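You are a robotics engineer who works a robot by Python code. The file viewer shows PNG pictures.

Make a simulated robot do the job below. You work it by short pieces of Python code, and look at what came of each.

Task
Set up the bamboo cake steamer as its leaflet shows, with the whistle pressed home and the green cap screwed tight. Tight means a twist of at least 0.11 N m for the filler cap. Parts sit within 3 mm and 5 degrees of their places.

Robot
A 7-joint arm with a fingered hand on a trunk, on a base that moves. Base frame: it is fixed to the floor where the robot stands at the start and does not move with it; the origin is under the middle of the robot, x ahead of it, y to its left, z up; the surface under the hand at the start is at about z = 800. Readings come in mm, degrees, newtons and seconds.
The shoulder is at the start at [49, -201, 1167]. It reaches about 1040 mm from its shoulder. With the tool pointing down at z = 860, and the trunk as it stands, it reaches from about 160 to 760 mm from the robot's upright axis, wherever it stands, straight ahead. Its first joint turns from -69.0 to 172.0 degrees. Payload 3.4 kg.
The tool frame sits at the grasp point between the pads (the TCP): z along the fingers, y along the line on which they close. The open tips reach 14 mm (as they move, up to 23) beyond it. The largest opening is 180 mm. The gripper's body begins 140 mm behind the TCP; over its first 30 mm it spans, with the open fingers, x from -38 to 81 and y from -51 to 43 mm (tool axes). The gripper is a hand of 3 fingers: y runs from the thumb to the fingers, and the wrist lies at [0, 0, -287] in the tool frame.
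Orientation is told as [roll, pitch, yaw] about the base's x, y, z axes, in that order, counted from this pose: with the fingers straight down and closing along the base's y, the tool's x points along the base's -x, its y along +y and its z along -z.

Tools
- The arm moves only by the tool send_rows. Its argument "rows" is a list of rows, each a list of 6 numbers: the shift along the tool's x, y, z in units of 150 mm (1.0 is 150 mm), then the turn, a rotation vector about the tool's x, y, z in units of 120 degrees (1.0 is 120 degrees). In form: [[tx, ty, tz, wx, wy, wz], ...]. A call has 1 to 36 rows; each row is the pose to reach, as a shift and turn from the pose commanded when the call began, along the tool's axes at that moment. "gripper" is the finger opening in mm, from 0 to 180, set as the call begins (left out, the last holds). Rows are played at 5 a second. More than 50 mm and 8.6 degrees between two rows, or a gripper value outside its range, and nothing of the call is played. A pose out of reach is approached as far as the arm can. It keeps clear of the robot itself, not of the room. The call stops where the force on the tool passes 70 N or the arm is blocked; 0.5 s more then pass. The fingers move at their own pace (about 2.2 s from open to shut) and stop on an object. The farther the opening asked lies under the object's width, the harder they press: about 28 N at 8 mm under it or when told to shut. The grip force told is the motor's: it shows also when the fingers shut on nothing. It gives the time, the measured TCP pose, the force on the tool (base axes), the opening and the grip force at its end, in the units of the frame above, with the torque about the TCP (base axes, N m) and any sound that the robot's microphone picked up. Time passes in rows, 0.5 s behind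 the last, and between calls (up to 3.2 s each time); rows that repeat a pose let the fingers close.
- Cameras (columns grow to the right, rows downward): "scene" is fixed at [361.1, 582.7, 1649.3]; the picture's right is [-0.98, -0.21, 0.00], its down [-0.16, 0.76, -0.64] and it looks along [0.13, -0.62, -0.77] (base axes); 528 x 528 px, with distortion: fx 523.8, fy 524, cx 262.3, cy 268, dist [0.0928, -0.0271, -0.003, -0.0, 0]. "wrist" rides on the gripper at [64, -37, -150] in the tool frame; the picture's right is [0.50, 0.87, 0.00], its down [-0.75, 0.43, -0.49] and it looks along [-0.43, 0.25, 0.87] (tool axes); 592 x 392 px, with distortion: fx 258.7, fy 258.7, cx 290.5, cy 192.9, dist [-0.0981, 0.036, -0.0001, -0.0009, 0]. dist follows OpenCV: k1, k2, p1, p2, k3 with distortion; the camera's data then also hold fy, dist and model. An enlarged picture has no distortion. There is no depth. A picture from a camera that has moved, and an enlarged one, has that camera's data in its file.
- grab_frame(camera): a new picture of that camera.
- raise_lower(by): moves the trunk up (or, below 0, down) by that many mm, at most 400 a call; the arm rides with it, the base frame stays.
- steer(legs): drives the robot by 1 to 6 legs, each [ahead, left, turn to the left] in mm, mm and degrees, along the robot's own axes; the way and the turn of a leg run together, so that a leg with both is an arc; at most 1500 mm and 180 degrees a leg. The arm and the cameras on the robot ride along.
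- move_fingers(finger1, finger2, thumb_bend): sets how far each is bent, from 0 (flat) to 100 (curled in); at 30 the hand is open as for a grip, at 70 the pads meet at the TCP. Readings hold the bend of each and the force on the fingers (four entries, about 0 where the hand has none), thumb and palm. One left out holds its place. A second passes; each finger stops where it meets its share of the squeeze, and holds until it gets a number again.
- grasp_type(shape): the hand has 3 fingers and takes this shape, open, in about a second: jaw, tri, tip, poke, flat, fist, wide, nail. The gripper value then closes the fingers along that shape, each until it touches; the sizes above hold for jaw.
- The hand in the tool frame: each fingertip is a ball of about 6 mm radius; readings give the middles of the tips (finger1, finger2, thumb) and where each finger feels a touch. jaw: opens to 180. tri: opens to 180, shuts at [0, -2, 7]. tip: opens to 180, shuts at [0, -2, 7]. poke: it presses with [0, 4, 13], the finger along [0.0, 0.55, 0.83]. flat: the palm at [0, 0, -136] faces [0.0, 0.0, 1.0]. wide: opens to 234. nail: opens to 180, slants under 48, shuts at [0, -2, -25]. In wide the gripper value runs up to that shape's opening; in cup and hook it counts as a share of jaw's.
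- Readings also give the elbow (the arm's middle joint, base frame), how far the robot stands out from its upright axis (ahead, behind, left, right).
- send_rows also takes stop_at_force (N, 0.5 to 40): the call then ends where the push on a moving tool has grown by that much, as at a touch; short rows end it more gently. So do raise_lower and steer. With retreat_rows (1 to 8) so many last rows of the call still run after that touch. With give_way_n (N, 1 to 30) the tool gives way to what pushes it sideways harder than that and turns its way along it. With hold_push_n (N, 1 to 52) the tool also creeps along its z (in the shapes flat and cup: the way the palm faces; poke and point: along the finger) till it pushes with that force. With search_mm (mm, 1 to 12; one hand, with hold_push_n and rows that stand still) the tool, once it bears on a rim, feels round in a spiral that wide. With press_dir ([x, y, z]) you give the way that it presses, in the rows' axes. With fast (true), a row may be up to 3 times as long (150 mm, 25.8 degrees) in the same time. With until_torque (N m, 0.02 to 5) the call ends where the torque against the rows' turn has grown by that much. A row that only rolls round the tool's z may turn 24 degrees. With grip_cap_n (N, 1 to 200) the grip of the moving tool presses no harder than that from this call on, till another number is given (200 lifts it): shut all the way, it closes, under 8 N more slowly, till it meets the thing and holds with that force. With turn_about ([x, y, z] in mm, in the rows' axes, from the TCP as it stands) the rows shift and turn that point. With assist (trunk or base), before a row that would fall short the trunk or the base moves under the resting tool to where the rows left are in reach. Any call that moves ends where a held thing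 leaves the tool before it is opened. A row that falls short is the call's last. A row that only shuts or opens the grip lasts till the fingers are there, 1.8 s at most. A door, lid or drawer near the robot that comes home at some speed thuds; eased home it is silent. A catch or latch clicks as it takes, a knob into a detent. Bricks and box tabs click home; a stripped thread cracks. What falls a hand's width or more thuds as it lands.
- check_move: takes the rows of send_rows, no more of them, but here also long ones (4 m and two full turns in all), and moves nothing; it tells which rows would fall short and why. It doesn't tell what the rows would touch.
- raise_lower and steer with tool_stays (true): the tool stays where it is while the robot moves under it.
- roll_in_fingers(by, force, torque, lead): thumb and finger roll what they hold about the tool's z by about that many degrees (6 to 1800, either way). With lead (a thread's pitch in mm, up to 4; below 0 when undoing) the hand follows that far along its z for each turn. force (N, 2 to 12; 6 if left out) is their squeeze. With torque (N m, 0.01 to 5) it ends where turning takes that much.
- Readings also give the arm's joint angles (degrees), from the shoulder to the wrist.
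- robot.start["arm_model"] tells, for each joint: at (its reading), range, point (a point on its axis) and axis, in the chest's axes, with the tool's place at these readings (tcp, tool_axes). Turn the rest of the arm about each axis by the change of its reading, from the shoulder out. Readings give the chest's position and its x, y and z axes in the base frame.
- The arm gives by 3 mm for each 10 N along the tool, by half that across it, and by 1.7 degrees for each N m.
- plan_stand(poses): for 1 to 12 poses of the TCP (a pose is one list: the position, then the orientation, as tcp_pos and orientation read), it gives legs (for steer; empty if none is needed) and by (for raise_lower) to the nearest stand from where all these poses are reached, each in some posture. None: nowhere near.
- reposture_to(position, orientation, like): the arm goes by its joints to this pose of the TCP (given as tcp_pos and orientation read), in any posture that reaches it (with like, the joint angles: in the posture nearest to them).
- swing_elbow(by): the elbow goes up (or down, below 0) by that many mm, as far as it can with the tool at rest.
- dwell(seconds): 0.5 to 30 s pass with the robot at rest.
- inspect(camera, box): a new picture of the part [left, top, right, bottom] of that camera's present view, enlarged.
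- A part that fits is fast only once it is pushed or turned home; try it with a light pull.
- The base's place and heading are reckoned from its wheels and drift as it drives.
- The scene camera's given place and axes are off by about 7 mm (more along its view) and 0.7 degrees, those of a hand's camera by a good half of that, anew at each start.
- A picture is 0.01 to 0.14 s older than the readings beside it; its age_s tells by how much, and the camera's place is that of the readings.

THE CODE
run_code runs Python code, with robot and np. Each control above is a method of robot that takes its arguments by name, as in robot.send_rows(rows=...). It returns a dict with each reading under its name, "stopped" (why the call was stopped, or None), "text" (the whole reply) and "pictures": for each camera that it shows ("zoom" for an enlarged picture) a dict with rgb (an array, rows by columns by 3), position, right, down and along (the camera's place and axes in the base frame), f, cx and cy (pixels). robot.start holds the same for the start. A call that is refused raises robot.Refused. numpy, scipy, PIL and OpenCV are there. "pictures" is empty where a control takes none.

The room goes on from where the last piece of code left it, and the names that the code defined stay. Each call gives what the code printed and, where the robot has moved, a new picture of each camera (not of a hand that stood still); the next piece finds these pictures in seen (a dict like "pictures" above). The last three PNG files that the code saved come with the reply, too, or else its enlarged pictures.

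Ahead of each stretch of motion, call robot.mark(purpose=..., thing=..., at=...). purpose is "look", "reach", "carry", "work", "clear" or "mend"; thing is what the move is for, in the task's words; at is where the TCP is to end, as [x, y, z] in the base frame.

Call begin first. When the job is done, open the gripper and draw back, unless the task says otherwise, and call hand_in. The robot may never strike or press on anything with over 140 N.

Request:
begin()

```text
The code runs in /workdir/runs/start0.
clock: 0.0
tcp_pos: [372.9, -250.5, 1131.1]
orientation: [0.1, 0.1, 0.1]
contact_force: [0.3, 1.1, 0.9]
moment: [-0.01, 0.01, -0.01]
finger_gap: 180.3
gripper_force: 0.1
shape: jaw
bend: [30.0, 30.0, 30.0]
finger forces: [0.0, 0.0, 0.0, 0.0, 0.0, 0.1]
fingertips: [[83.1, 47.9, 6.9], [-83.1, 48.8, 7.2], [0.1, -95.7, 6.2]]
joint angles: [5.9, 139.0, 14.0, 116.2, -40.4, 79.4, 117.5]
elbow: [75.9, -448.8, 1462.6]
trunk travel left (down, up): [-275.0, 267.0]
robot x, y, heading: [-0.2, -0.7, 0.2]
stands out: [465.0, 255.0, 235.0, 539.0]
chest position: [32.0, -5.5, 1168.9]
chest axes: [[0.9952, 0.0004, -0.0978], [0.0, 1.0, 0.0046], [0.0978, -0.0046, 0.9952]]
at 0 s; pictures: scene, wrist
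```

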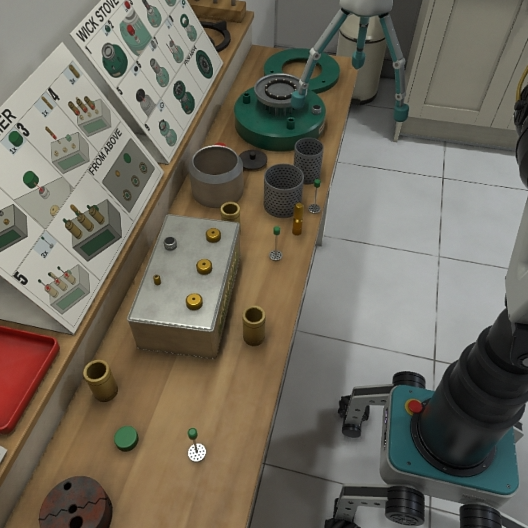

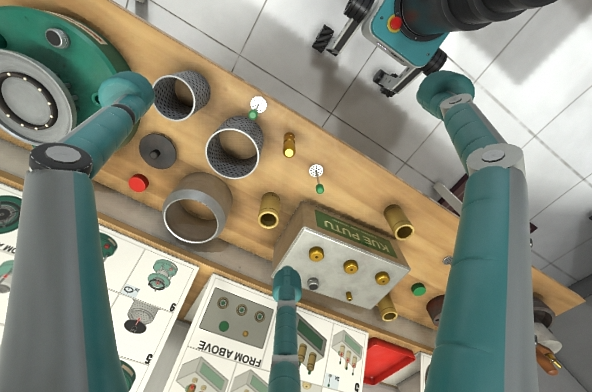

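```python
import numpy as np, cv2
from PIL import Image
print(robot.start.keys())
for k,v in robot.start.items():
    if k not in ('pictures','text'): print(k, v)
for c,p in robot.start['pictures'].items():
    print(c, {k:(v if k!='rgb' else v.shape) for k,v in p.items()})
r=robot.inspect(camera='scene', box=[0,40,180,220])
print({k:(v if k!='rgb' else v.shape) for k,v in r['pictures']['zoom'].items()})
r=robot.inspect(camera='scene', box=[0,160,180,340])
r=robot.inspect(camera='wrist', box=[160,260,380,392])
```

```text
dict_keys(['stopped', 'text', 'clock', 'tcp_pos', 'orientation', 'contact_force', 'moment', 'finger_gap', 'gripper_force', 'shape', 'bend', 'finger forces', 'fingertips', 'joint angles', 'elbow', 'trunk travel left (down, up)', 'robot x, y, heading', 'stands out', 'chest position', 'chest axes', 'pictures', 'arm_model'])
stopped None
clock 0.0
tcp_pos [372.9, -250.5, 1131.1]
orientation [0.1, 0.1, 0.1]
contact_force [0.3, 1.1, 0.9]
moment [-0.01, 0.01, -0.01]
finger_gap 180.3
gripper_force 0.1
shape jaw
bend [30.0, 30.0, 30.0]
finger forces [0.0, 0.0, 0.0, 0.0, 0.0, 0.1]
fingertips [[83.1, 47.9, 6.9], [-83.1, 48.8, 7.2], [0.1, -95.7, 6.2]]
joint angles [5.9, 139.0, 14.0, 116.2, -40.4, 79.4, 117.5]
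elbow [75.9, -448.8, 1462.6]
trunk travel left (down, up) [-275.0, 267.0]
robot x, y, heading [-0.2, -0.7, 0.2]
stands out [465.0, 255.0, 235.0, 539.0]
chest position [32.0, -5.5, 1168.9]
chest axes [[0.9952, 0.0004, -0.0978], [0.0, 1.0, 0.0046], [0.0978, -0.0046, 0.9952]]
arm_model {'at': [5.95, 138.95, 13.97, 116.21, -40.42, 79.43, 117.51], 'range': [[-66.0, 170.0], [-23.0, 147.0], [-147.0, 147.0], [2.0, 144.0], [-164.0, 164.0], [-115.0, 115.0], [-172.0, 172.0]], 'point': [[17.5, -120.7, 1.0], [17.5, -195.6, 1.3], [8.2, -271.0, 88.2], [17.1, -441.1, 299.4], [129.0, -405.9, 313.4], [312.6, -237.7, 285.8], [318.0, -238.1, 231.1]], 'axis': [[-0.0004, -1.0, 0.0046], [-0.9944, 0.0, -0.1057], [-0.08, -0.6532, 0.7529], [-0.3072, 0.7348, 0.6048], [0.8861, 0.4526, -0.0999], [-0.4589, 0.887, -0.0519], [0.0986, -0.0072, -0.9951]], 'slides': [False, False, False, False, False, False, False], 'tcp': [340.9, -239.8, 0.0], 'tool_axes': [[-0.9951, 0.0002, -0.0986], [0.0009, 1.0, -0.0071], [0.0986, -0.0072, -0.9951]]}
scene {'position': array([ 361.1,  582.7, 1649.3]), 'right': array([-0.9777, -0.2098,  0.    ]), 'down': array([-0.162 ,  0.755 , -0.6354]), 'along': array([ 0.1333, -0.6213, -0.7722]), 'f': 523.8, 'cx': 262.3, 'cy': 268.0, 'fy': 524.0, 'dist': array([ 0.0928, -0.0271, -0.003 , -0.    ,  0.    ]), 'model': 'radial', 'age_s': 0.041, 'rgb': (528, 528, 3)}
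wrist {'position': array([ 308.5, -288.9, 1281.8]), 'right': array([-0.4999,  0.8661,  0.0011]), 'down': array([0.7544, 0.4348, 0.4917]), 'along': array([ 0.4254,  0.2466, -0.8708]), 'f': 258.7, 'cx': 290.5, 'cy': 192.9, 'fy': 258.7, 'dist': array([-0.0981,  0.036 , -0.0001, -0.0009,  0.    ]), 'model': 'radial', 'age_s': 0.034, 'rgb': (392, 592, 3)}
{'position': array([ 361.1,  582.7, 1649.3]), 'right': array([-0.9777, -0.2098,  0.    ]), 'down': array([-0.162 ,  0.755 , -0.6354]), 'along': array([ 0.1333, -0.6213, -0.7722]), 'f': 1568.1, 'cx': 768.9, 'cy': 667.5, 'age_s': 0.041, 'rgb': (528, 528, 3)}
at 0 s; pictures: 002_zoom.png, 003_zoom.png, 004_zoom.png
```

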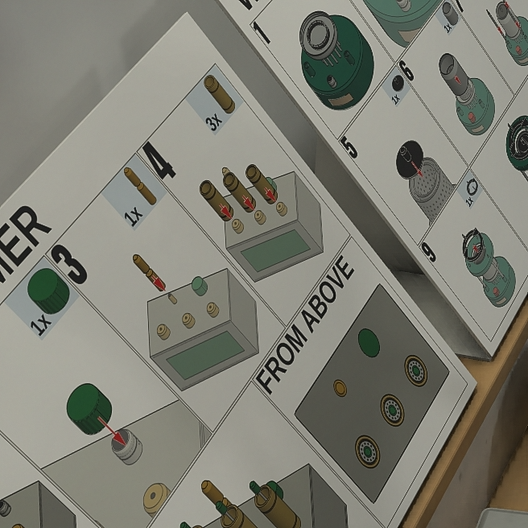

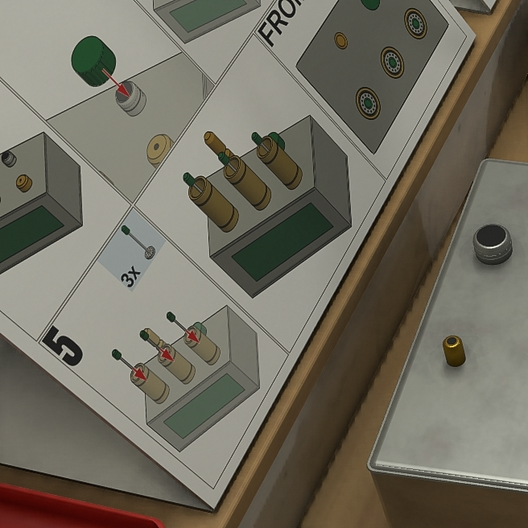

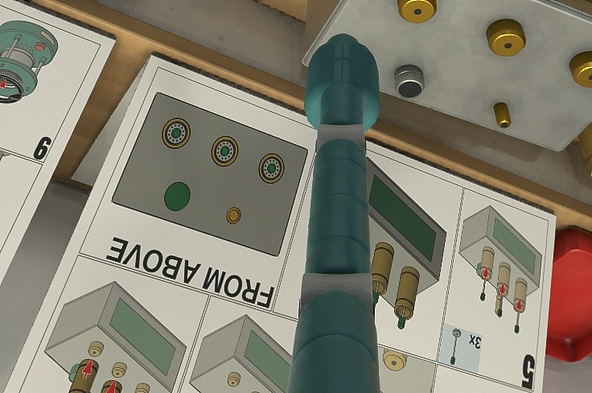

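```python
Z={}
def zoom(name,cam,box):
    r=robot.inspect(camera=cam, box=box)
    Z[name]=r['pictures']['zoom']
    return Z[name]
zoom('l5','scene',[10,240,100,330])
zoom('lfin','scene',[45,185,135,275])
zoom('l4','scene',[45,55,135,145])
```

```text
at 0 s; pictures: 005_zoom.png, 006_zoom.png, 007_zoom.png
```

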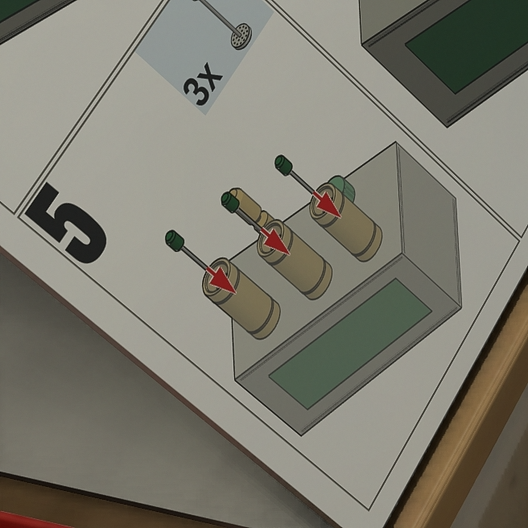

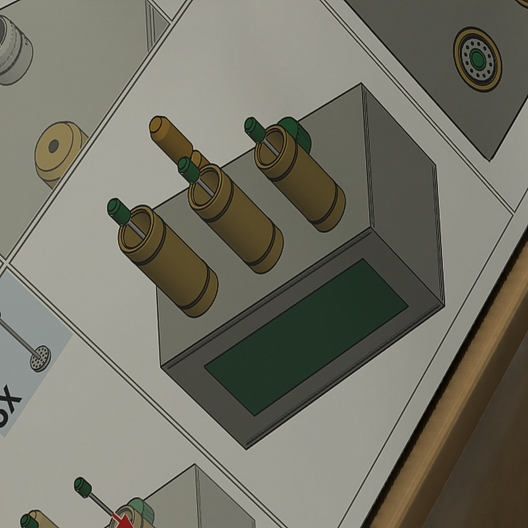

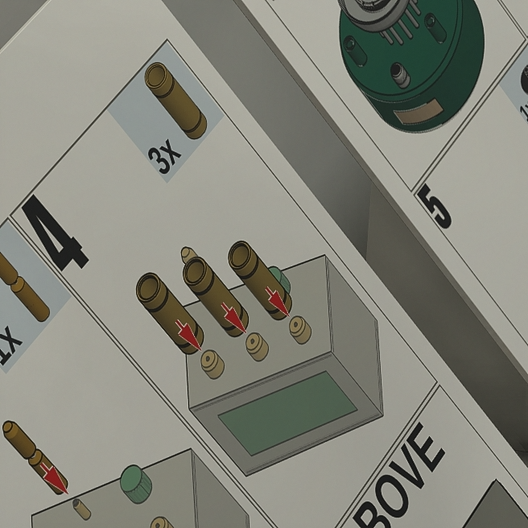

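```python
zoom('box','scene',[120,200,280,360])
zoom('far','scene',[240,170,340,270])
zoom('near','scene',[70,340,220,490])
```

```text
at 0 s; pictures: 008_zoom.png, 009_zoom.png, 010_zoom.png
```

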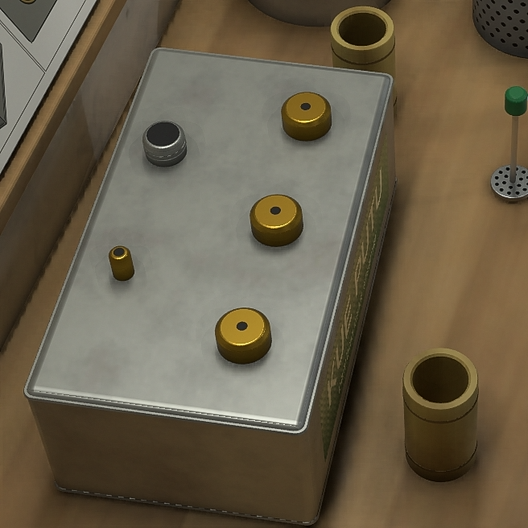

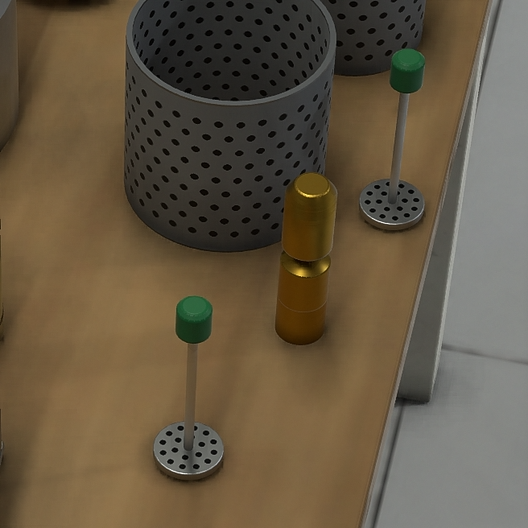

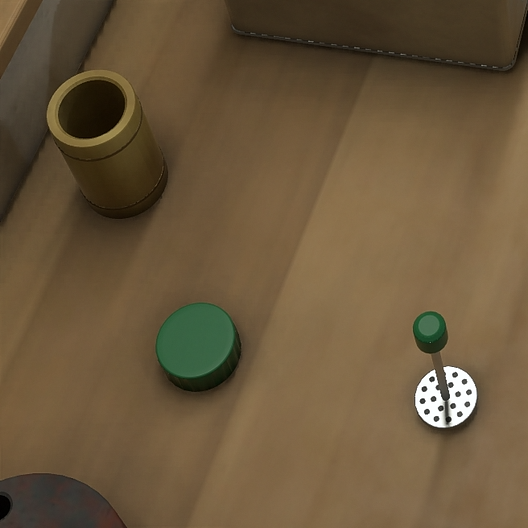

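```python
zoom('wbox','wrist',[260,190,440,325])
zoom('wfar','wrist',[220,85,360,235])
zoom('wnear','wrist',[360,190,500,330])
```

```text
at 0 s; pictures: 011_zoom.png, 012_zoom.png, 013_zoom.png
```

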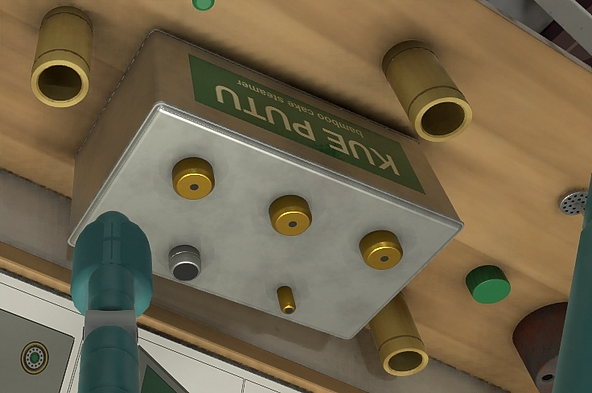

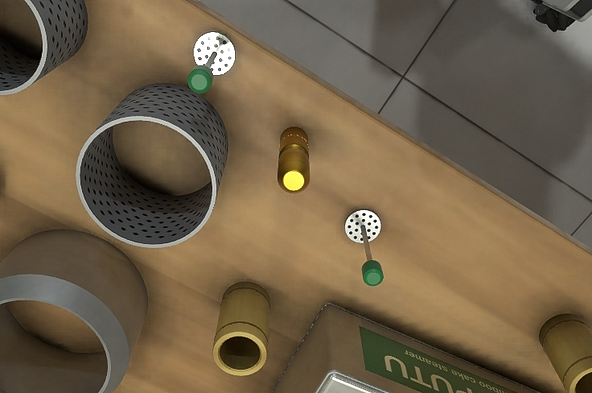

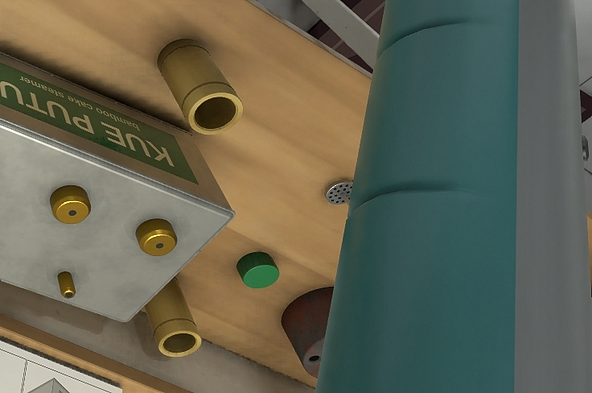

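```python
def ray(p,u,v):
    if 'dist' in p and p['dist'] is not None:
        K=np.array([[p['f'],0,p['cx']],[0,p.get('fy',p['f']),p['cy']],[0,0,1.]])
        x,y=cv2.undistortPoints(np.array([[[u,v]]],float),K,np.array(p['dist'],float))[0,0]
    else:
        x,y=(u-p['cx'])/p['f'],(v-p['cy'])/p['f']
    d=p['right']*x+p['down']*y+p['along']
    return np.array(p['position'],float),d/np.linalg.norm(d)
def tri(*obs):
    A=np.zeros((3,3));b=np.zeros(3);R=[]
    for p,u,v in obs:
        o,d=ray(p,u,v);M=np.eye(3)-np.outer(d,d);A+=M;b+=M@o;R.append((o,M))
    X=np.linalg.solve(A,b)
    return X,[np.linalg.norm(M@(X-o)) for o,M in R]
def onz(p,u,v,z):
    o,d=ray(p,u,v);return o+d*(z-o[2])/d[2]
def proj(p,X):
    X=np.array(X,float)-p['position']
    c=np.array([X@p['right'],X@p['down'],X@p['along']])
    if 'dist' in p and p['dist'] is not None:
        K=np.array([[p['f'],0,p['cx']],[0,p.get('fy',p['f']),p['cy']],[0,0,1.]])
        return cv2.projectPoints(c[None],np.zeros(3),np.zeros(3),K,np.array(p['dist'],float))[0][0,0]
    return np.array([p['cx']+p['f']*c[0]/c[2],p['cy']+p['f']*c[1]/c[2]])
np.set_printoptions(precision=1,suppress=True,linewidth=150)
obs={
'A':[('box',305.5,106),('wbox',194,187)],
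'B':[('box',275.5,211),('wbox',292,224)],
'C':[('box',242,326),('wbox',384,258)],
'neck':[('box',163,135),('wbox',186,270)],
'stub':[('box',119.5,251),('wbox',289,310)],
'T1':[('box',362,29),('wbox',58,83)],
'T2':[('box',440,380),('wbox',443,118)],
'T3':[('near',93,109),('wbox',405,362)],
'cap':[('near',195,340),('wbox',491,291)],
'wh':[('far',312,184),('wfar',293,180)],
'P1':[('far',408,56),('wfar',199,82)],
'P1d':[('far',392,202),('wfar',214,53)],
'P2':[('far',194,306),('wfar',373,276)],
'P2d':[('far',188,447),('wfar',363,226)],
'P3d':[('near',446,396),('wnear',343,193)],
'c1':[('box',391,76),('wbox',159,104)],
'c2':[('box',305,430),('wbox',463,225)],
'c3':[('box',24,394),('wbox',350,338)],
}
P0={}
for k,o in obs.items():
    X,e=tri(*[(Z[n],u,v) for n,u,v in o]);P0[k]=X;print(k,X,np.array(e))
for n in Z: print(n,Z[n]['f'],Z[n]['rgb'].shape)
```

```text
A [592.7 -71.  914.8] [6.4 6.4]
B [587.4   8.9 915.1] [6.5 6.5]
C [581.8  88.3 915.7] [7.1 7.1]
neck [665.9 -31.  915.2] [6.7 6.7]
stub [659.4  58.2 920.3] [6.9 6.9]
T1 [ 589.8 -182.   872.2] [6. 6.]
T2 [478.9  71.7 874.9] [8. 8.]
T3 [705.  233.5 877.4] [7. 7.]
cap [637.  306.9 819.2] [8.4 8.4]
wh [ 447.2 -216.2  881.1] [6.9 6.9]
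P1 [ 420.6 -295.1  885.5] [6.9 6.9]
P1d [ 420.2 -295.7  801.7] [7.4 7.4]
P2 [ 478.9 -135.3  886.1] [7.4 7.4]
P2d [ 479.  -135.2  804.6] [7.9 7.9]
P3d [519.1 303.3 808.5] [9.2 9.2]
c1 [ 554.6 -121.7  897.4] [6.3 6.3]
c2 [536.5 132.6 899.4] [7. 7.]
c3 [683.4 143.8 899.7] [8. 8.]
l5 3099.6 (528, 528, 3)
lfin 3096.8 (528, 528, 3)
l4 3133.2 (528, 528, 3)
box 1732.7 (528, 528, 3)
far 2770.1 (528, 528, 3)
near 1866.1 (528, 528, 3)
wbox 714.6 (393, 592, 3)
wfar 663.5 (393, 592, 3)
wnear 678.0 (393, 592, 3)
at 0 s; pictures: none, as the robot has not moved
```

```python
zoom('wfloor','wrist',[300,0,592,260])
zoom('sfloor','scene',[240,300,528,528])
zoom('shand','scene',[280,0,420,140])
poses=[[637,307,825,0,0,0],[705,233,870,0,0,0],[666,-31,930,0,0,0],[659,58,1010,0,0,0],[420,-295,885,0,0,0],[590,-182,870,0,0,0],[519,303,885,0,0,0],[593,-71,1080,0,0,0],[582,88,1080,0,0,0],[447,-216,870,0,0,0]]
r=robot.plan_stand(poses=poses);print(r['text'])
s=robot.start['pictures']['scene'];w=robot.start['pictures']['wrist']
for uv in [(345,420),(350,395),(330,520),(400,375),(262,463),(320,230)]:
    print(uv,onz(s,*uv,0),onz(s,*uv,800))
for uv in [(450,215),(440,190),(465,175),(560,275)]:
    print(uv,onz(w,*uv,0),onz(w,*uv,450),onz(w,*uv,800))
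```

```text
legs: [[150.0, 150.0, 0.0]]
by: 0.0
(345, 420) [ 246.2 -171.2    0. ] [302.  194.5 800. ]
(350, 395) [ 239.1 -262.4    0. ] [298.3 147.5 800. ]
(330, 520) [257.3 135.8   0. ] [307.7 352.6 800. ]
(400, 375) [  78.5 -374.4    0. ] [215.6  89.8 800. ]
(262, 463) [482.5  21.2   0. ] [423.6 293.6 800. ]
(320, 230) [  446.3 -1004.6     0. ] [ 405.  -234.7  800. ]
(450, 215) [ 575.9 1012.8    0. ] [482.  555.8 450. ] [409.  200.4 800. ]
(440, 190) [481.6 821.4   0. ] [420.8 431.6 450. ] [373.6 128.4 800. ]
(465, 175) [335.4 879.    0. ] [326. 469. 450.] [318.6 150.1 800. ]
(560, 275) [ 532.5 2203.9    0. ] [ 453.9 1328.8  450. ] [392.7 648.1 800. ]
at 0 s; pictures: scene, wrist, 014_zoom.png, 015_zoom.png, 016_zoom.png
```

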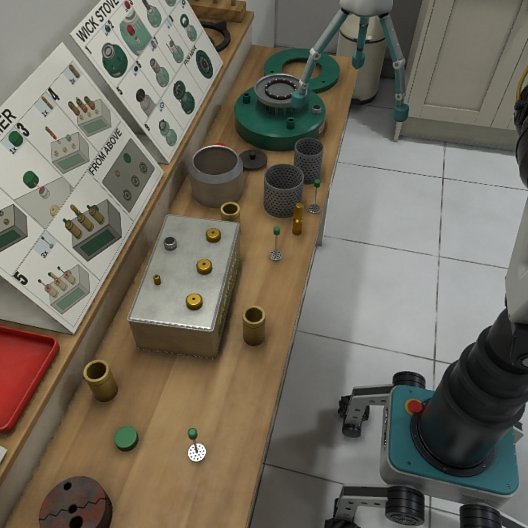

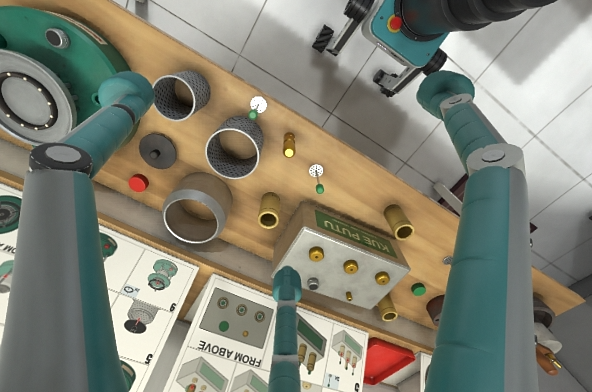

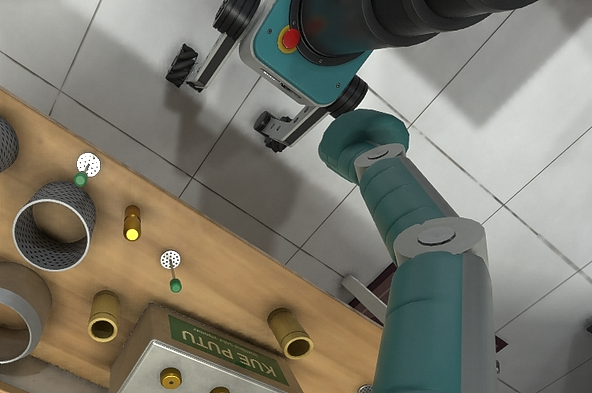

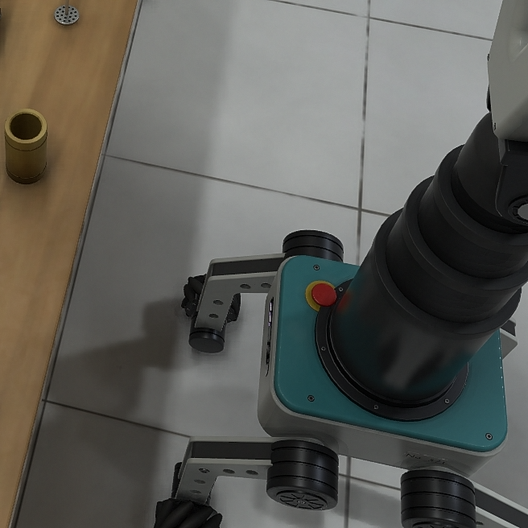

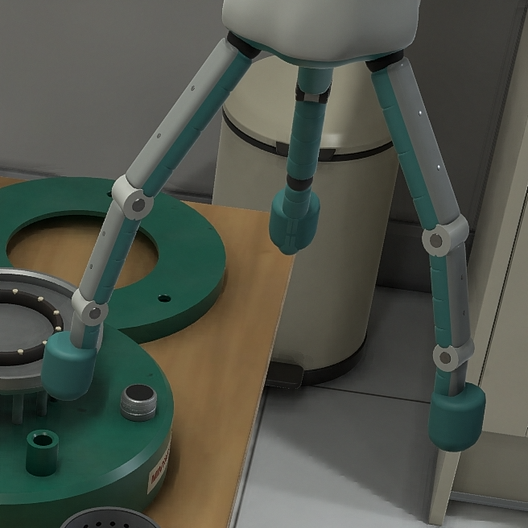

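```python
from scipy.spatial.transform import Rotation as Rot
R0=np.array([[-1,0,0],[0,1,0],[0,0,-1.]])
def Rtool(o): return Rot.from_euler('xyz',o,degrees=True).as_matrix()@R0
st=robot.start
Rt=Rtool(st['orientation']);tp=np.array(st['tcp_pos'])
tips=[tp+Rt@np.array(t) for t in st['fingertips']]
for t in tips: print(t,proj(s,t),proj(w,t))
def show(name,pts,out,r=None):
    p=Z[name];im=p['rgb'].copy()
    for X in pts:
        u,v=proj(p,X);d=(np.array(X)-p['position'])@p['along']
        cv2.circle(im,(int(round(u*16)),int(round(v*16))),int(16*(p['f']*r/d if r else 2)),(255,0,0),1,cv2.LINE_AA,4)
    Image.fromarray(im).save(out)
zoom('t1','scene',[275,60,335,120]);zoom('t2','scene',[340,30,430,125]);zoom('t3','wrist',[245,255,335,325])
show('t1',tips,'a.png',6);show('t2',tips,'b.png',6);show('t3',tips,'c.png',6)
```

```text
[ 289.7 -202.7 1124.4] [403.4 118.6] [429.4 103.2]
[ 455.9 -201.5 1123.8] [304.3 107.9] [292.6 275.5]
[ 373.  -346.2 1124.7] [361.6  67.2] [153.9 103.8]
at 0 s; pictures: a.png, b.png, c.png
```

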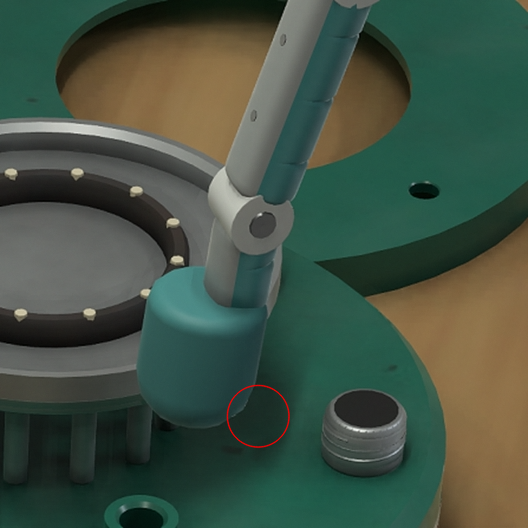

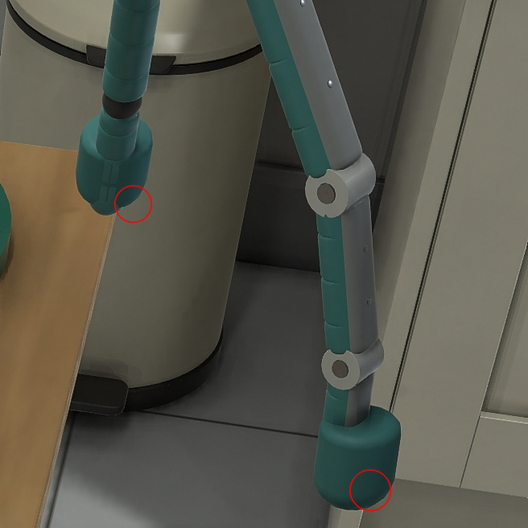

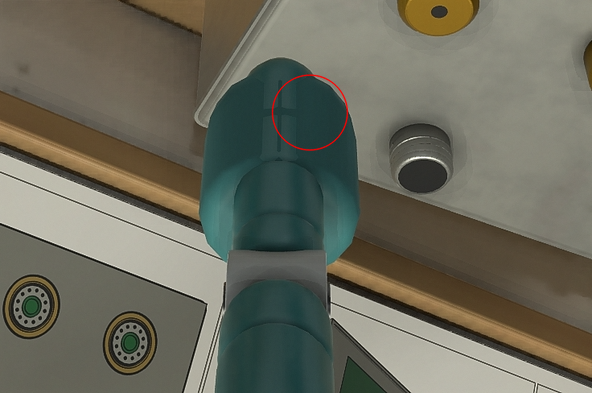

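```python
from scipy.ndimage import map_coordinates, gaussian_filter
SZ={'scene':(528,528),'wrist':(592,392)}
def zoom_at(cam,u,v,mag=6):
    W,H=SZ[cam];w_=W/mag;h_=H/mag
    l=min(max(u-w_/2,0),W-w_);t=min(max(v-h_/2,0),H-h_)
    r=robot.inspect(camera=cam,box=[int(round(l)),int(round(t)),int(round(l+w_)),int(round(t+h_))])
    return r['pictures']['zoom']
def fitcirc(p,X,r,pol,band=1.5,chan=None,iters=3,n=90,arc=None):
    # horizontal circle about X, radius r; pol=+1: brighter outside, -1: darker outside, 0: either
    im=p['rgb'].astype(float)
    g=im.mean(2) if chan is None else im@np.array(chan,float)
    g=gaussian_filter(g,0.8);X=np.array(X,float)
    th=np.linspace(0,2*np.pi,n,endpoint=False) if arc is None else np.radians(np.linspace(*arc,n))
    D=np.c_[np.cos(th),np.sin(th),0*th]
    for it in range(iters):
        b=band if it==0 else max(band*0.5**it,0.6)
        rs=np.linspace(r-b,r+b,61)
        Q=X+D[:,None,:]*rs[None,:,None]-p['position']
        z=Q@p['along'];U=p['cx']+p['f']*(Q@p['right'])/z;V=p['cy']+p['f']*(Q@p['down'])/z
        I=map_coordinates(g,[V,U],order=1,mode='nearest');G=np.gradient(I,axis=1)
        G=G*pol if pol else abs(G)
        k=G.argmax(1);wt=G.max(1).clip(0);E=X[:2]+D[:,:2]*rs[k][:,None]
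        wt=np.minimum(wt/ (np.median(wt)+1e-9),1.0)*((k>0)&(k<60));w0=wt.copy()
        for j in range(8):
            A=np.c_[2*(E-X[:2]),np.ones(n)];y=((E-X[:2])**2).sum(1)
            sol=np.linalg.lstsq(A*wt[:,None],y*wt,rcond=None)[0]
            c=X[:2]+sol[:2];rr=np.sqrt(sol[2]+sol[:2]@sol[:2]);res=np.linalg.norm(E-c,axis=1)-rr
            sg=max(1.5*np.median(abs(res)),0.03);wt=w0/(1+(res/(2*sg))**2)
        X=np.r_[c,X[2]];r=rr
    return X,r,sg
def drawc(im,p,X,r,col=(255,0,0)):
    th=np.linspace(0,2*np.pi,24,endpoint=False)
    for t in th:
        u,v=proj(p,np.array(X)+r*np.array([np.cos(t),np.sin(t),0]))
        if abs(u)<5000 and abs(v)<5000: cv2.circle(im,(int(round(u*16)),int(round(v*16))),12,col,-1,cv2.LINE_AA,4)
def crop(im,u,v,h,out=220):
    M=np.array([[out/(2*h),0,out/2-u*out/(2*h)],[0,out/(2*h),out/2-v*out/(2*h)]])
    return cv2.warpAffine(im,M,(out,out),flags=cv2.INTER_CUBIC)
def montage(tiles,fn,cols=5):
    while len(tiles)%cols: tiles.append(np.zeros_like(tiles[0]))
    Image.fromarray(np.vstack([np.hstack(tiles[i:i+cols]) for i in range(0,len(tiles),cols)])).save(fn)
# feature: radius, polarity, channel, band
GR=(-0.5,1,-0.5)
F={'A':(2.9,1,None,1.5),'B':(2.9,1,None,1.5),'C':(2.9,1,None,1.5),'neck':(9,1,None,2),'stub':(3.2,1,None,1.5),
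   'T1':(15,1,None,2.5),'T2':(15,1,None,2.5),'T3':(15,1,None,2.5),'wh':(5.8,0,None,1.3),
   'P1':(4,0,None,1.2),'P2':(4,0,None,1.2),'P3':(4,0,None,1.2),'cap':(17.5,-1,None,2)}
OBS=[]  # (view id, camera, feature, picture, u, v, apparent radius/depth)
ZZ={}
def measure(vid,cam,full,k,Xg,tiles,add=True,mag=6):
    u,v=proj(full,Xg);p=zoom_at(cam,u,v,mag);ZZ[(vid,k)]=p
    r,pol,ch,band=F[k]
    X,rr,sg=fitcirc(p,Xg,r,pol,band,ch)
    u,v=proj(p,X);d=(X-p['position'])@p['along']
    im=p['rgb'].copy();drawc(im,p,X,rr);t=crop(im,u,v,max(rr*1.5,12)*p['f']/d)
    cv2.putText(t,f'{vid} {k}',(3,15),0,0.5,(255,255,255),1);tiles.append(t)
    print(vid,k,X,'r %.2f sg %.2f'%(rr,sg))
    if add: OBS.append(dict(vid=vid,cam=cam,k=k,p=p,u=u,v=v,ar=rr/d))
    return X,rr
for vid,cam,full,i in (('S','scene',s,0),('W0','wrist',w,1)):
    tiles=[]
    for k in F:
        if k=='P3':
            if cam=='wrist': continue
            Xg=onz(Z['near'],429,326,888)
        else:
            n_,u,v=obs[k][i];Xg=onz(Z[n_],u,v,P0[k][2])
        measure(vid,cam,full,k,Xg,tiles)
    montage(tiles,vid+'.png')
```

```text
S A [599.3 -75.1 914.8] r 2.92 sg 0.09
S B [594.3   4.8 915.1] r 2.89 sg 0.10
S C [589.2  84.8 915.7] r 2.90 sg 0.07
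S neck [673.1 -36.6 915.2] r 9.39 sg 0.15
S stub [666.3  53.8 920.3] r 3.78 sg 0.31
S T1 [ 595.8 -186.4  872.2] r 15.23 sg 0.11
S T2 [486.9  68.8 874.9] r 15.21 sg 0.08
S T3 [713.2 230.4 877.4] r 15.20 sg 0.09
S wh [ 454.4 -219.6  881.1] r 6.30 sg 0.31
S P1 [ 427.  -298.3  885.5] r 4.82 sg 0.37
S P2 [ 486.3 -139.   886.1] r 4.48 sg 0.19
S P3 [528.5 300.5 888. ] r 4.41 sg 0.06
S cap [645.8 304.1 819.2] r 17.16 sg 0.06
W0 A [584.9 -71.4 914.8] r 2.92 sg 0.12
W0 B [579.3   8.2 915.1] r 2.89 sg 0.13
W0 C [573.6  87.3 915.7] r 2.92 sg 0.12
W0 neck [658.6 -31.4 915.2] r 9.43 sg 0.15
W0 stub [651.1  56.7 920.3] r 4.08 sg 0.30
W0 T1 [ 582.2 -180.3  872.2] r 15.36 sg 0.07
W0 T2 [471.1  71.4 874.9] r 15.22 sg 0.11
W0 T3 [694.6 229.9 877.4] r 14.96 sg 0.27
W0 wh [ 440.3 -215.   881.1] r 6.52 sg 0.12
W0 P1 [ 413.5 -294.2  885.5] r 4.46 sg 0.06
W0 P2 [ 472.3 -133.8  886.1] r 4.49 sg 0.10
W0 cap [626.9 304.5 819.2] r 17.20 sg 0.50
at 0 s; pictures: S.png, W0.png
```

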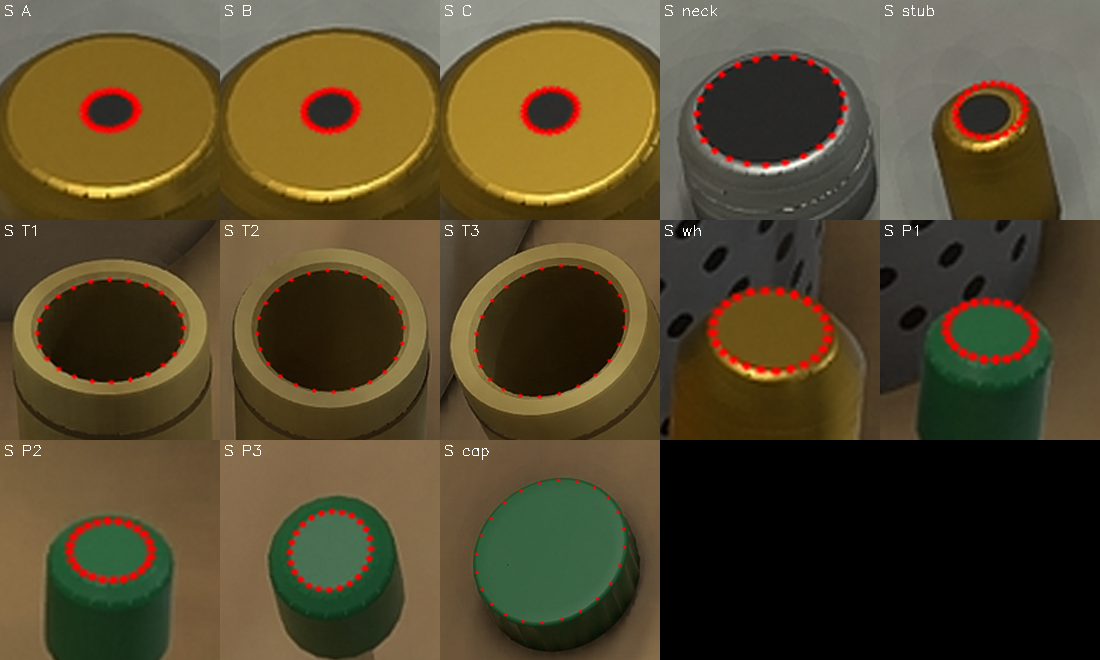

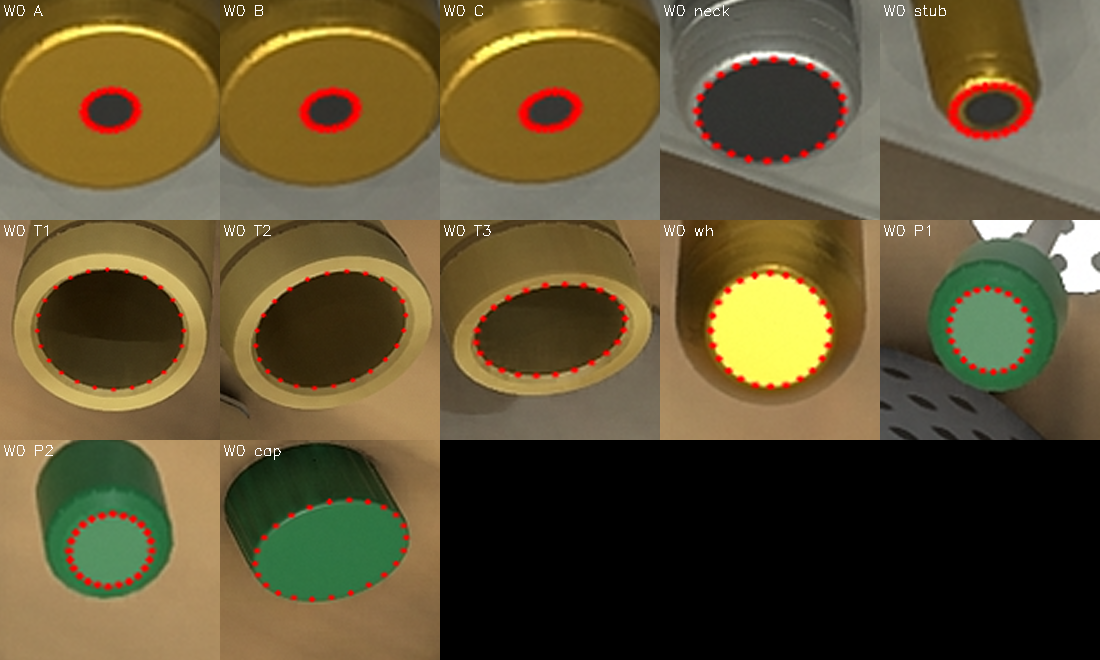

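```python
F['stub']=(2.8,1,(1,0,0),0.9);F['wh']=(6.4,0,None,1.0);F['P1']=F['P2']=F['P3']=(4.45,-1,None,0.8);F['cap']=(17.2,-1,GR,2)
def refit(vid,k,Xg,tiles=None):
    p=ZZ[(vid,k)];r,pol,ch,band=F[k];X,rr,sg=fitcirc(p,Xg,r,pol,band,ch);u,v=proj(p,X);d=(X-p['position'])@p['along']
    for o in OBS:
        if o['vid']==vid and o['k']==k: o.update(u=u,v=v,ar=rr/d)
    print(vid,k,X,rr,sg)
refit('S','stub',[666.7,53.9,920.3]);refit('W0','stub',[651.1,56.7,920.3]);refit('S','P1',[427,-298.3,885.5]);refit('W0','cap',[626.9,304.5,819.2]);refit('S','cap',[645.8,304.1,819.2])
def rep(r):
    global last;last=r
    for k in ('stopped','clock','tcp_pos','orientation','contact_force','moment','finger_gap','gripper_force','finger forces','fingertips','joint angles','elbow','robot x, y, heading'):
        if k in r: print(k,r[k],end='; ')
    print()
    ex=[l for l in r['text'].split('\n') if l.split(':')[0] not in ('clock','tcp_pos','orientation','contact_force','moment','finger_gap','gripper_force','finger forces','fingertips','joint angles','elbow','robot x, y, heading','shape','bend','trunk travel left (down, up)','stands out','chest position','chest axes')]
    if ex: print('  >>',ex)
    return r
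robot.mark(purpose='reach',thing='green cap',at=[453,-20,1131])
r=rep(robot.steer(legs=[[80,230,0]]))
print(r['pictures'].keys())
```

```text
S stub [666.8  54.5 920.3] 2.8945937057882745 0.10452600116226007
W0 stub [650.8  56.6 920.3] 2.9090109660952965 0.3240994000242525
S P1 [ 427.1 -298.3  885.5] 4.773989820687519 0.3363833099037665
W0 cap [627.  304.7 819.2] 17.739678556373732 0.24243598084044038
S cap [645.7 304.2 819.2] 17.817008037156448 0.0734435296138507
stopped None; clock 2.4; tcp_pos [455.3, -13.1, 1132.2]; orientation [0.0, 0.1, 0.3]; contact_force [0.3, 0.5, 0.2]; moment [0.0, 0.03, -0.01]; finger_gap 180.3; gripper_force 0.2; finger forces [0.1, 0.0, 0.0, 0.1, 0.0, 0.0]; fingertips [[83.1, 47.9, 6.9], [-83.1, 48.8, 7.2], [0.1, -95.7, 6.2]]; joint angles [5.9, 139.0, 14.0, 116.2, -40.4, 79.5, 117.5]; elbow [162.6, -212.8, 1465.2]; robot x, y, heading [80.6, 236.0, 0.1]; 
dict_keys([])
at 2 s; pictures: scene, wrist
```

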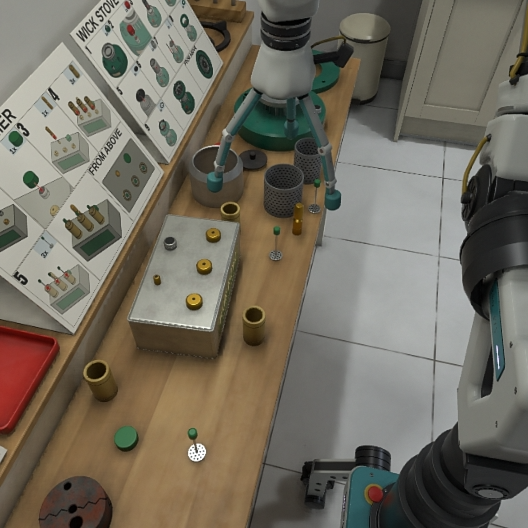

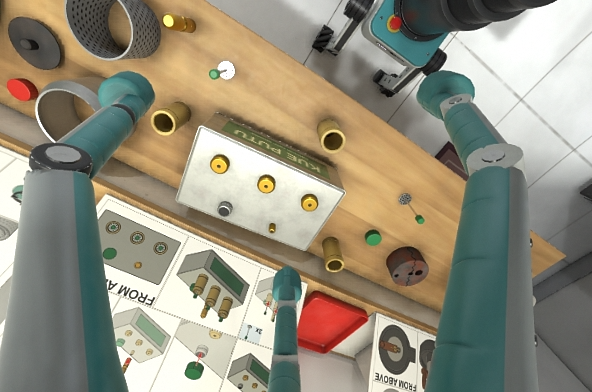

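```python
def coarse(p,X,r,pol,ch,rng=6,step=0.5):
    im=p['rgb'].astype(float);g=im.mean(2) if ch is None else im@np.array(ch,float);g=gaussian_filter(g,1.0)
    th=np.linspace(0,2*np.pi,40,endpoint=False);D=np.c_[np.cos(th),np.sin(th),0*th]
    o=np.arange(-rng,rng+1e-6,step);O=np.array([[a,b,0] for a in o for b in o])
    def S(rr):
        Q=np.array(X)+O[:,None,:]+D[None]*rr-p['position'];z=Q@p['along']
        return map_coordinates(g,[p['cy']+p['f']*(Q@p['down'])/z,p['cx']+p['f']*(Q@p['right'])/z],order=1,mode='nearest')
    d=S(r+0.6)-S(r-0.6);d=d*pol if pol else abs(d)
    sc=(np.sign(d)*np.sqrt(abs(d))).mean(1)
    return np.array(X)+O[sc.argmax()]
def measure(vid,cam,full,k,Xg,tiles,add=True,mag=6,rng=6,arc=None):
    u,v=proj(full,Xg);p=zoom_at(cam,u,v,mag);ZZ[(vid,k)]=p
    r,pol,ch,band=F[k]
    if rng: Xg=coarse(p,Xg,r,pol,ch,rng)
    X,rr,sg=fitcirc(p,Xg,r,pol,min(band,1.2),ch,arc=arc)
    u,v=proj(p,X);d=(X-p['position'])@p['along']
    im=p['rgb'].copy();drawc(im,p,X,rr);t=crop(im,u,v,max(rr*1.5,12)*p['f']/d)
    cv2.putText(t,f'{vid} {k}',(3,15),0,0.5,(255,255,255),1);tiles.append(t)
    print(vid,k,X,'r %.2f sg %.2f'%(rr,sg))
    if add:
        OBS[:]=[o for o in OBS if not(o['vid']==vid and o['k']==k)]
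        OBS.append(dict(vid=vid,cam=cam,k=k,p=p,u=u,v=v,ar=rr/d))
    return X,rr
w1=seen['wrist'];tiles=[]
for k in F:
    if k=='P1': continue
    Xg=P0[k]+[-7.5,0,0] if k!='P3' else np.array([511,302,888.])
    measure('W1','wrist',w1,k,Xg,tiles,rng=9)
montage(tiles,'W1.png')
p=zoom('leaf','wrist',[100,260,300,392]);Image.fromarray(p['rgb'][::-1,::-1]).save('leaf.png')
```

```text
W1 A [585.5 -65.2 914.8] r 2.92 sg 0.09
W1 B [580.   14.6 915.1] r 2.94 sg 0.07
W1 C [574.3  94.2 915.7] r 2.92 sg 0.07
W1 neck [659.1 -25.1 915.2] r 9.41 sg 0.12
W1 stub [651.3  64.1 920.3] r 3.21 sg 0.29
W1 T1 [ 582.6 -175.4  872.2] r 15.33 sg 0.06
W1 T2 [471.4  77.6 874.9] r 15.27 sg 0.06
W1 T3 [695.5 239.  877.4] r 15.09 sg 0.18
W1 wh [ 440.7 -211.   881.1] r 6.41 sg 0.09
W1 P2 [ 472.5 -129.5  886.1] r 4.43 sg 0.06
W1 P3 [509.7 309.5 888. ] r 4.80 sg 0.42
W1 cap [627.5 313.6 819.2] r 17.75 sg 0.19
at 2 s; pictures: W1.png, leaf.png
```

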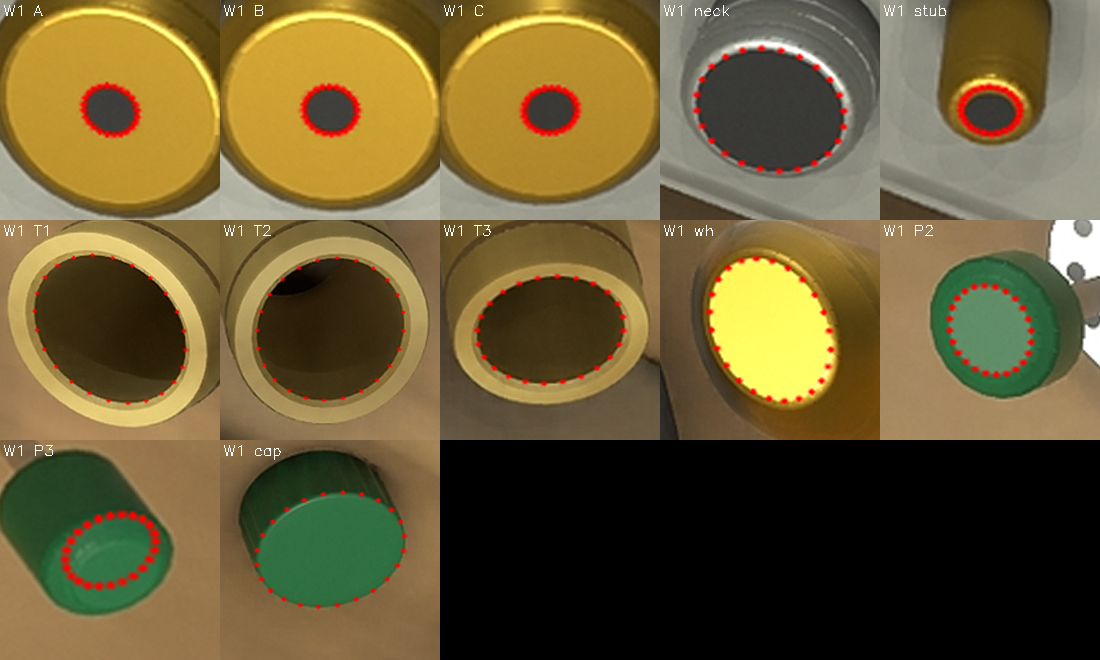

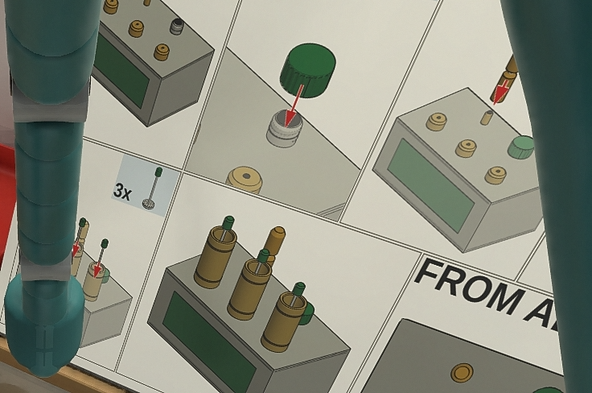

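```python
OBS[:]=[o for o in OBS if not(o['vid']=='W1' and o['k']=='P3')]
from scipy.interpolate import CubicSpline
YAW=[0.3]   # unwrapped yaw of the tool
def cur():
    o=last['orientation'];y=o[2]+360*round((YAW[0]-o[2])/360)
    return np.array(last['tcp_pos'],float),Rtool(o),y
def torows(P,Y,tilt=None):
    p0,Rc,y0=cur();rows=[]
    Rrel0=Rc.T@Rtool([0,0,y0])   # small levelling
    n=len(P);lev=Rot.from_matrix(Rrel0).as_rotvec()
    for i,(p,y) in enumerate(zip(P,Y)):
        t=Rc.T@(np.array(p)-p0)/150
        Rl=Rot.from_rotvec(lev*min(1,(i+1)/min(n,3))) if tilt is None else Rot.identity()
        ang=-(y-y0)
        q=(Rl*Rot.from_rotvec([0,0,np.radians(ang)]))
        rv=q.as_rotvec();a=np.linalg.norm(rv)
        if a>1e-6:
            ax=rv/a;c=[ax*(a+2*np.pi*k) for k in (-2,-1,0,1)]
            rv=min(c,key=lambda v:abs(v[2]-np.radians(ang)))
            if abs(ang)>300: rv=np.array([0,0,np.radians(ang)])
        rows.append([float(x) for x in np.r_[t,np.degrees(rv)/120]])
    return rows
def plan(wps,step=38,dang=8.2,minrows=2,smooth=25):
    # wps: [(x,y,z,yaw)...]; rounded polyline with eased ends
    p0,Rc,y0=cur();W=np.array([[*p0,y0]]+[list(w_) for w_ in wps],float)
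    dense=[W[0]]
    for a,b in zip(W[:-1],W[1:]):
        n=max(2,int(max(np.linalg.norm(b[:3]-a[:3]),abs(b[3]-a[3])*step/dang*0.3)))
        dense+=list(a+(b-a)*np.linspace(0,1,n+1)[1:,None])
    D=np.array(dense)
    if len(W)>2 and smooth:
        from scipy.ndimage import gaussian_filter1d
        m=min(len(D)-1,4*smooth);E=np.vstack([2*D[0]-D[m:0:-1],D,2*D[-1]-D[-2:-m-2:-1]])
        D=gaussian_filter1d(E,smooth*0.6,axis=0,mode='nearest')[m:m+len(D)];D[0]=W[0];D[-1]=W[-1]
    d=np.diff(D,axis=0);c=np.r_[0,np.cumsum(np.maximum(np.linalg.norm(d[:,:3],axis=1)/step,abs(d[:,3])/dang)+1e-9)]
    L=c[-1];n=max(minrows,int(np.ceil(L+1.4)))
    v=np.minimum(1,np.minimum((np.arange(n)+1)/2.0,(n-np.arange(n)-0.3)/2.3));sgr=np.cumsum(v)/v.sum()*L
    while (np.diff(np.r_[0,sgr])>1.02).any():
        n+=1;v=np.minimum(1,np.minimum((np.arange(n)+1)/2.0,(n-np.arange(n)-0.3)/2.3));sgr=np.cumsum(v)/v.sum()*L
    Q=np.array([np.interp(sgr,c,D[:,j]) for j in range(4)]).T
    return Q
def go(wps,check=False,step=38,dang=8.2,minrows=2,smooth=25,**kw):
    Q=plan(wps,step,dang,minrows,smooth);rows=torows(Q[:,:3],Q[:,3])
    if check:
        print(len(rows),'rows');print(robot.check_move(rows=rows)['text']);return Q
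    r=robot.send_rows(rows=rows,**kw)
    if r['stopped'] is None: YAW[0]=Q[-1,3]
    else:
        i=np.argmin(np.linalg.norm(Q[:,:3]-np.array(r['tcp_pos']),axis=1)+abs((Q[:,3]-r['orientation'][2]+180)%360-180));YAW[0]=Q[i,3]
    return rep(r)
# leaflet corners
for a,b in [((73,333),(300,292)),((163,172),(105,194))]:
    print(tri((s,*a),(w1,*b)))
print(tri((s,73,333),(w,None,None)) if False else '')
for uv in [(0,107),(63,43),(0,277)]:
    o,d=ray(s,*uv);print([ (o+d*t).round() for t in (700,800,900,1000)])
Q=go([(590,230,1060,170),(632,313,950,222)],check=True);print(Q)
```

```text
(array([761.2, 191.5, 918.4]), [np.float64(2.3836286326098457), np.float64(2.383628632609959)])
(array([ 747.9, -224.9,  905. ]), [np.float64(6.350308704755201), np.float64(6.35030870475524)])

[array([ 761.,  130., 1295.]), array([ 818.,   66., 1244.]), array([ 875.,    1., 1193.]), array([ 932.,  -63., 1143.])]
[array([ 705.,   58., 1339.]), array([ 754.,  -17., 1295.]), array([ 803.,  -92., 1250.]), array([ 852., -167., 1206.])]
[array([ 744.,  265., 1157.]), array([ 799.,  220., 1087.]), array([ 854.,  175., 1016.]), array([909., 129., 946.])]
29 rows
would fall short: row 18, 19, 20, 21, 22, 23, 24, 25, 26, 27, 28, 29 (row 18: joint 2 at its end (1 is at the shoulder); short by 7.0 mm and 4.0 degrees; another posture of the arm reaches the last pose; with assist the robot looks for a place from which the rows are in reach)
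fingertips at the last pose, as now bent (base frame): [[725.0, 334.0, 945.0], [602.0, 223.0, 944.0], [567.0, 385.0, 945.0]]
[[ 458.5   -7.3 1130.5    4.3]
 [ 464.9    4.2 1127.1   12.4]
 [ 471.3   15.7 1123.6   20.4]
 [ 477.7   27.3 1120.2   28.5]
 [ 484.1   38.8 1116.8   36.5]
 [ 490.4   50.3 1113.4   44.6]
 [ 496.8   61.8 1109.9   52.6]
 [ 503.2   73.4 1106.5   60.7]
 [ 509.6   84.9 1103.1   68.7]
 [ 516.    96.4 1099.7   76.8]
 [ 522.4  108.  1096.2   84.8]
 [ 528.8  119.5 1092.8   92.9]
 [ 535.2  131.  1089.4  100.9]
 [ 541.6  142.6 1086.   109. ]
 [ 547.9  154.1 1082.5  117. ]
 [ 554.3  165.6 1079.1  125.1]
 [ 560.7  177.2 1075.7  133.1]
 [ 567.1  188.7 1072.3  141.2]
 [ 573.5  200.2 1068.8  149.2]
 [ 579.9  211.8 1065.1  157.3]
 [ 586.3  223.5 1060.   165.3]
 [ 592.7  235.6 1050.8  173.4]
 [ 599.2  248.2 1035.8  181.4]
 [ 605.7  261.1 1018.8  189.5]
 [ 612.2  273.9 1001.8  197.5]
 [ 618.7  286.7  984.8  205.6]
 [ 625.2  299.6  967.8  213.6]
 [ 630.   309.1  955.2  219.6]
 [ 632.   313.   950.   222. ]]
at 2 s; pictures: scene, wrist
```

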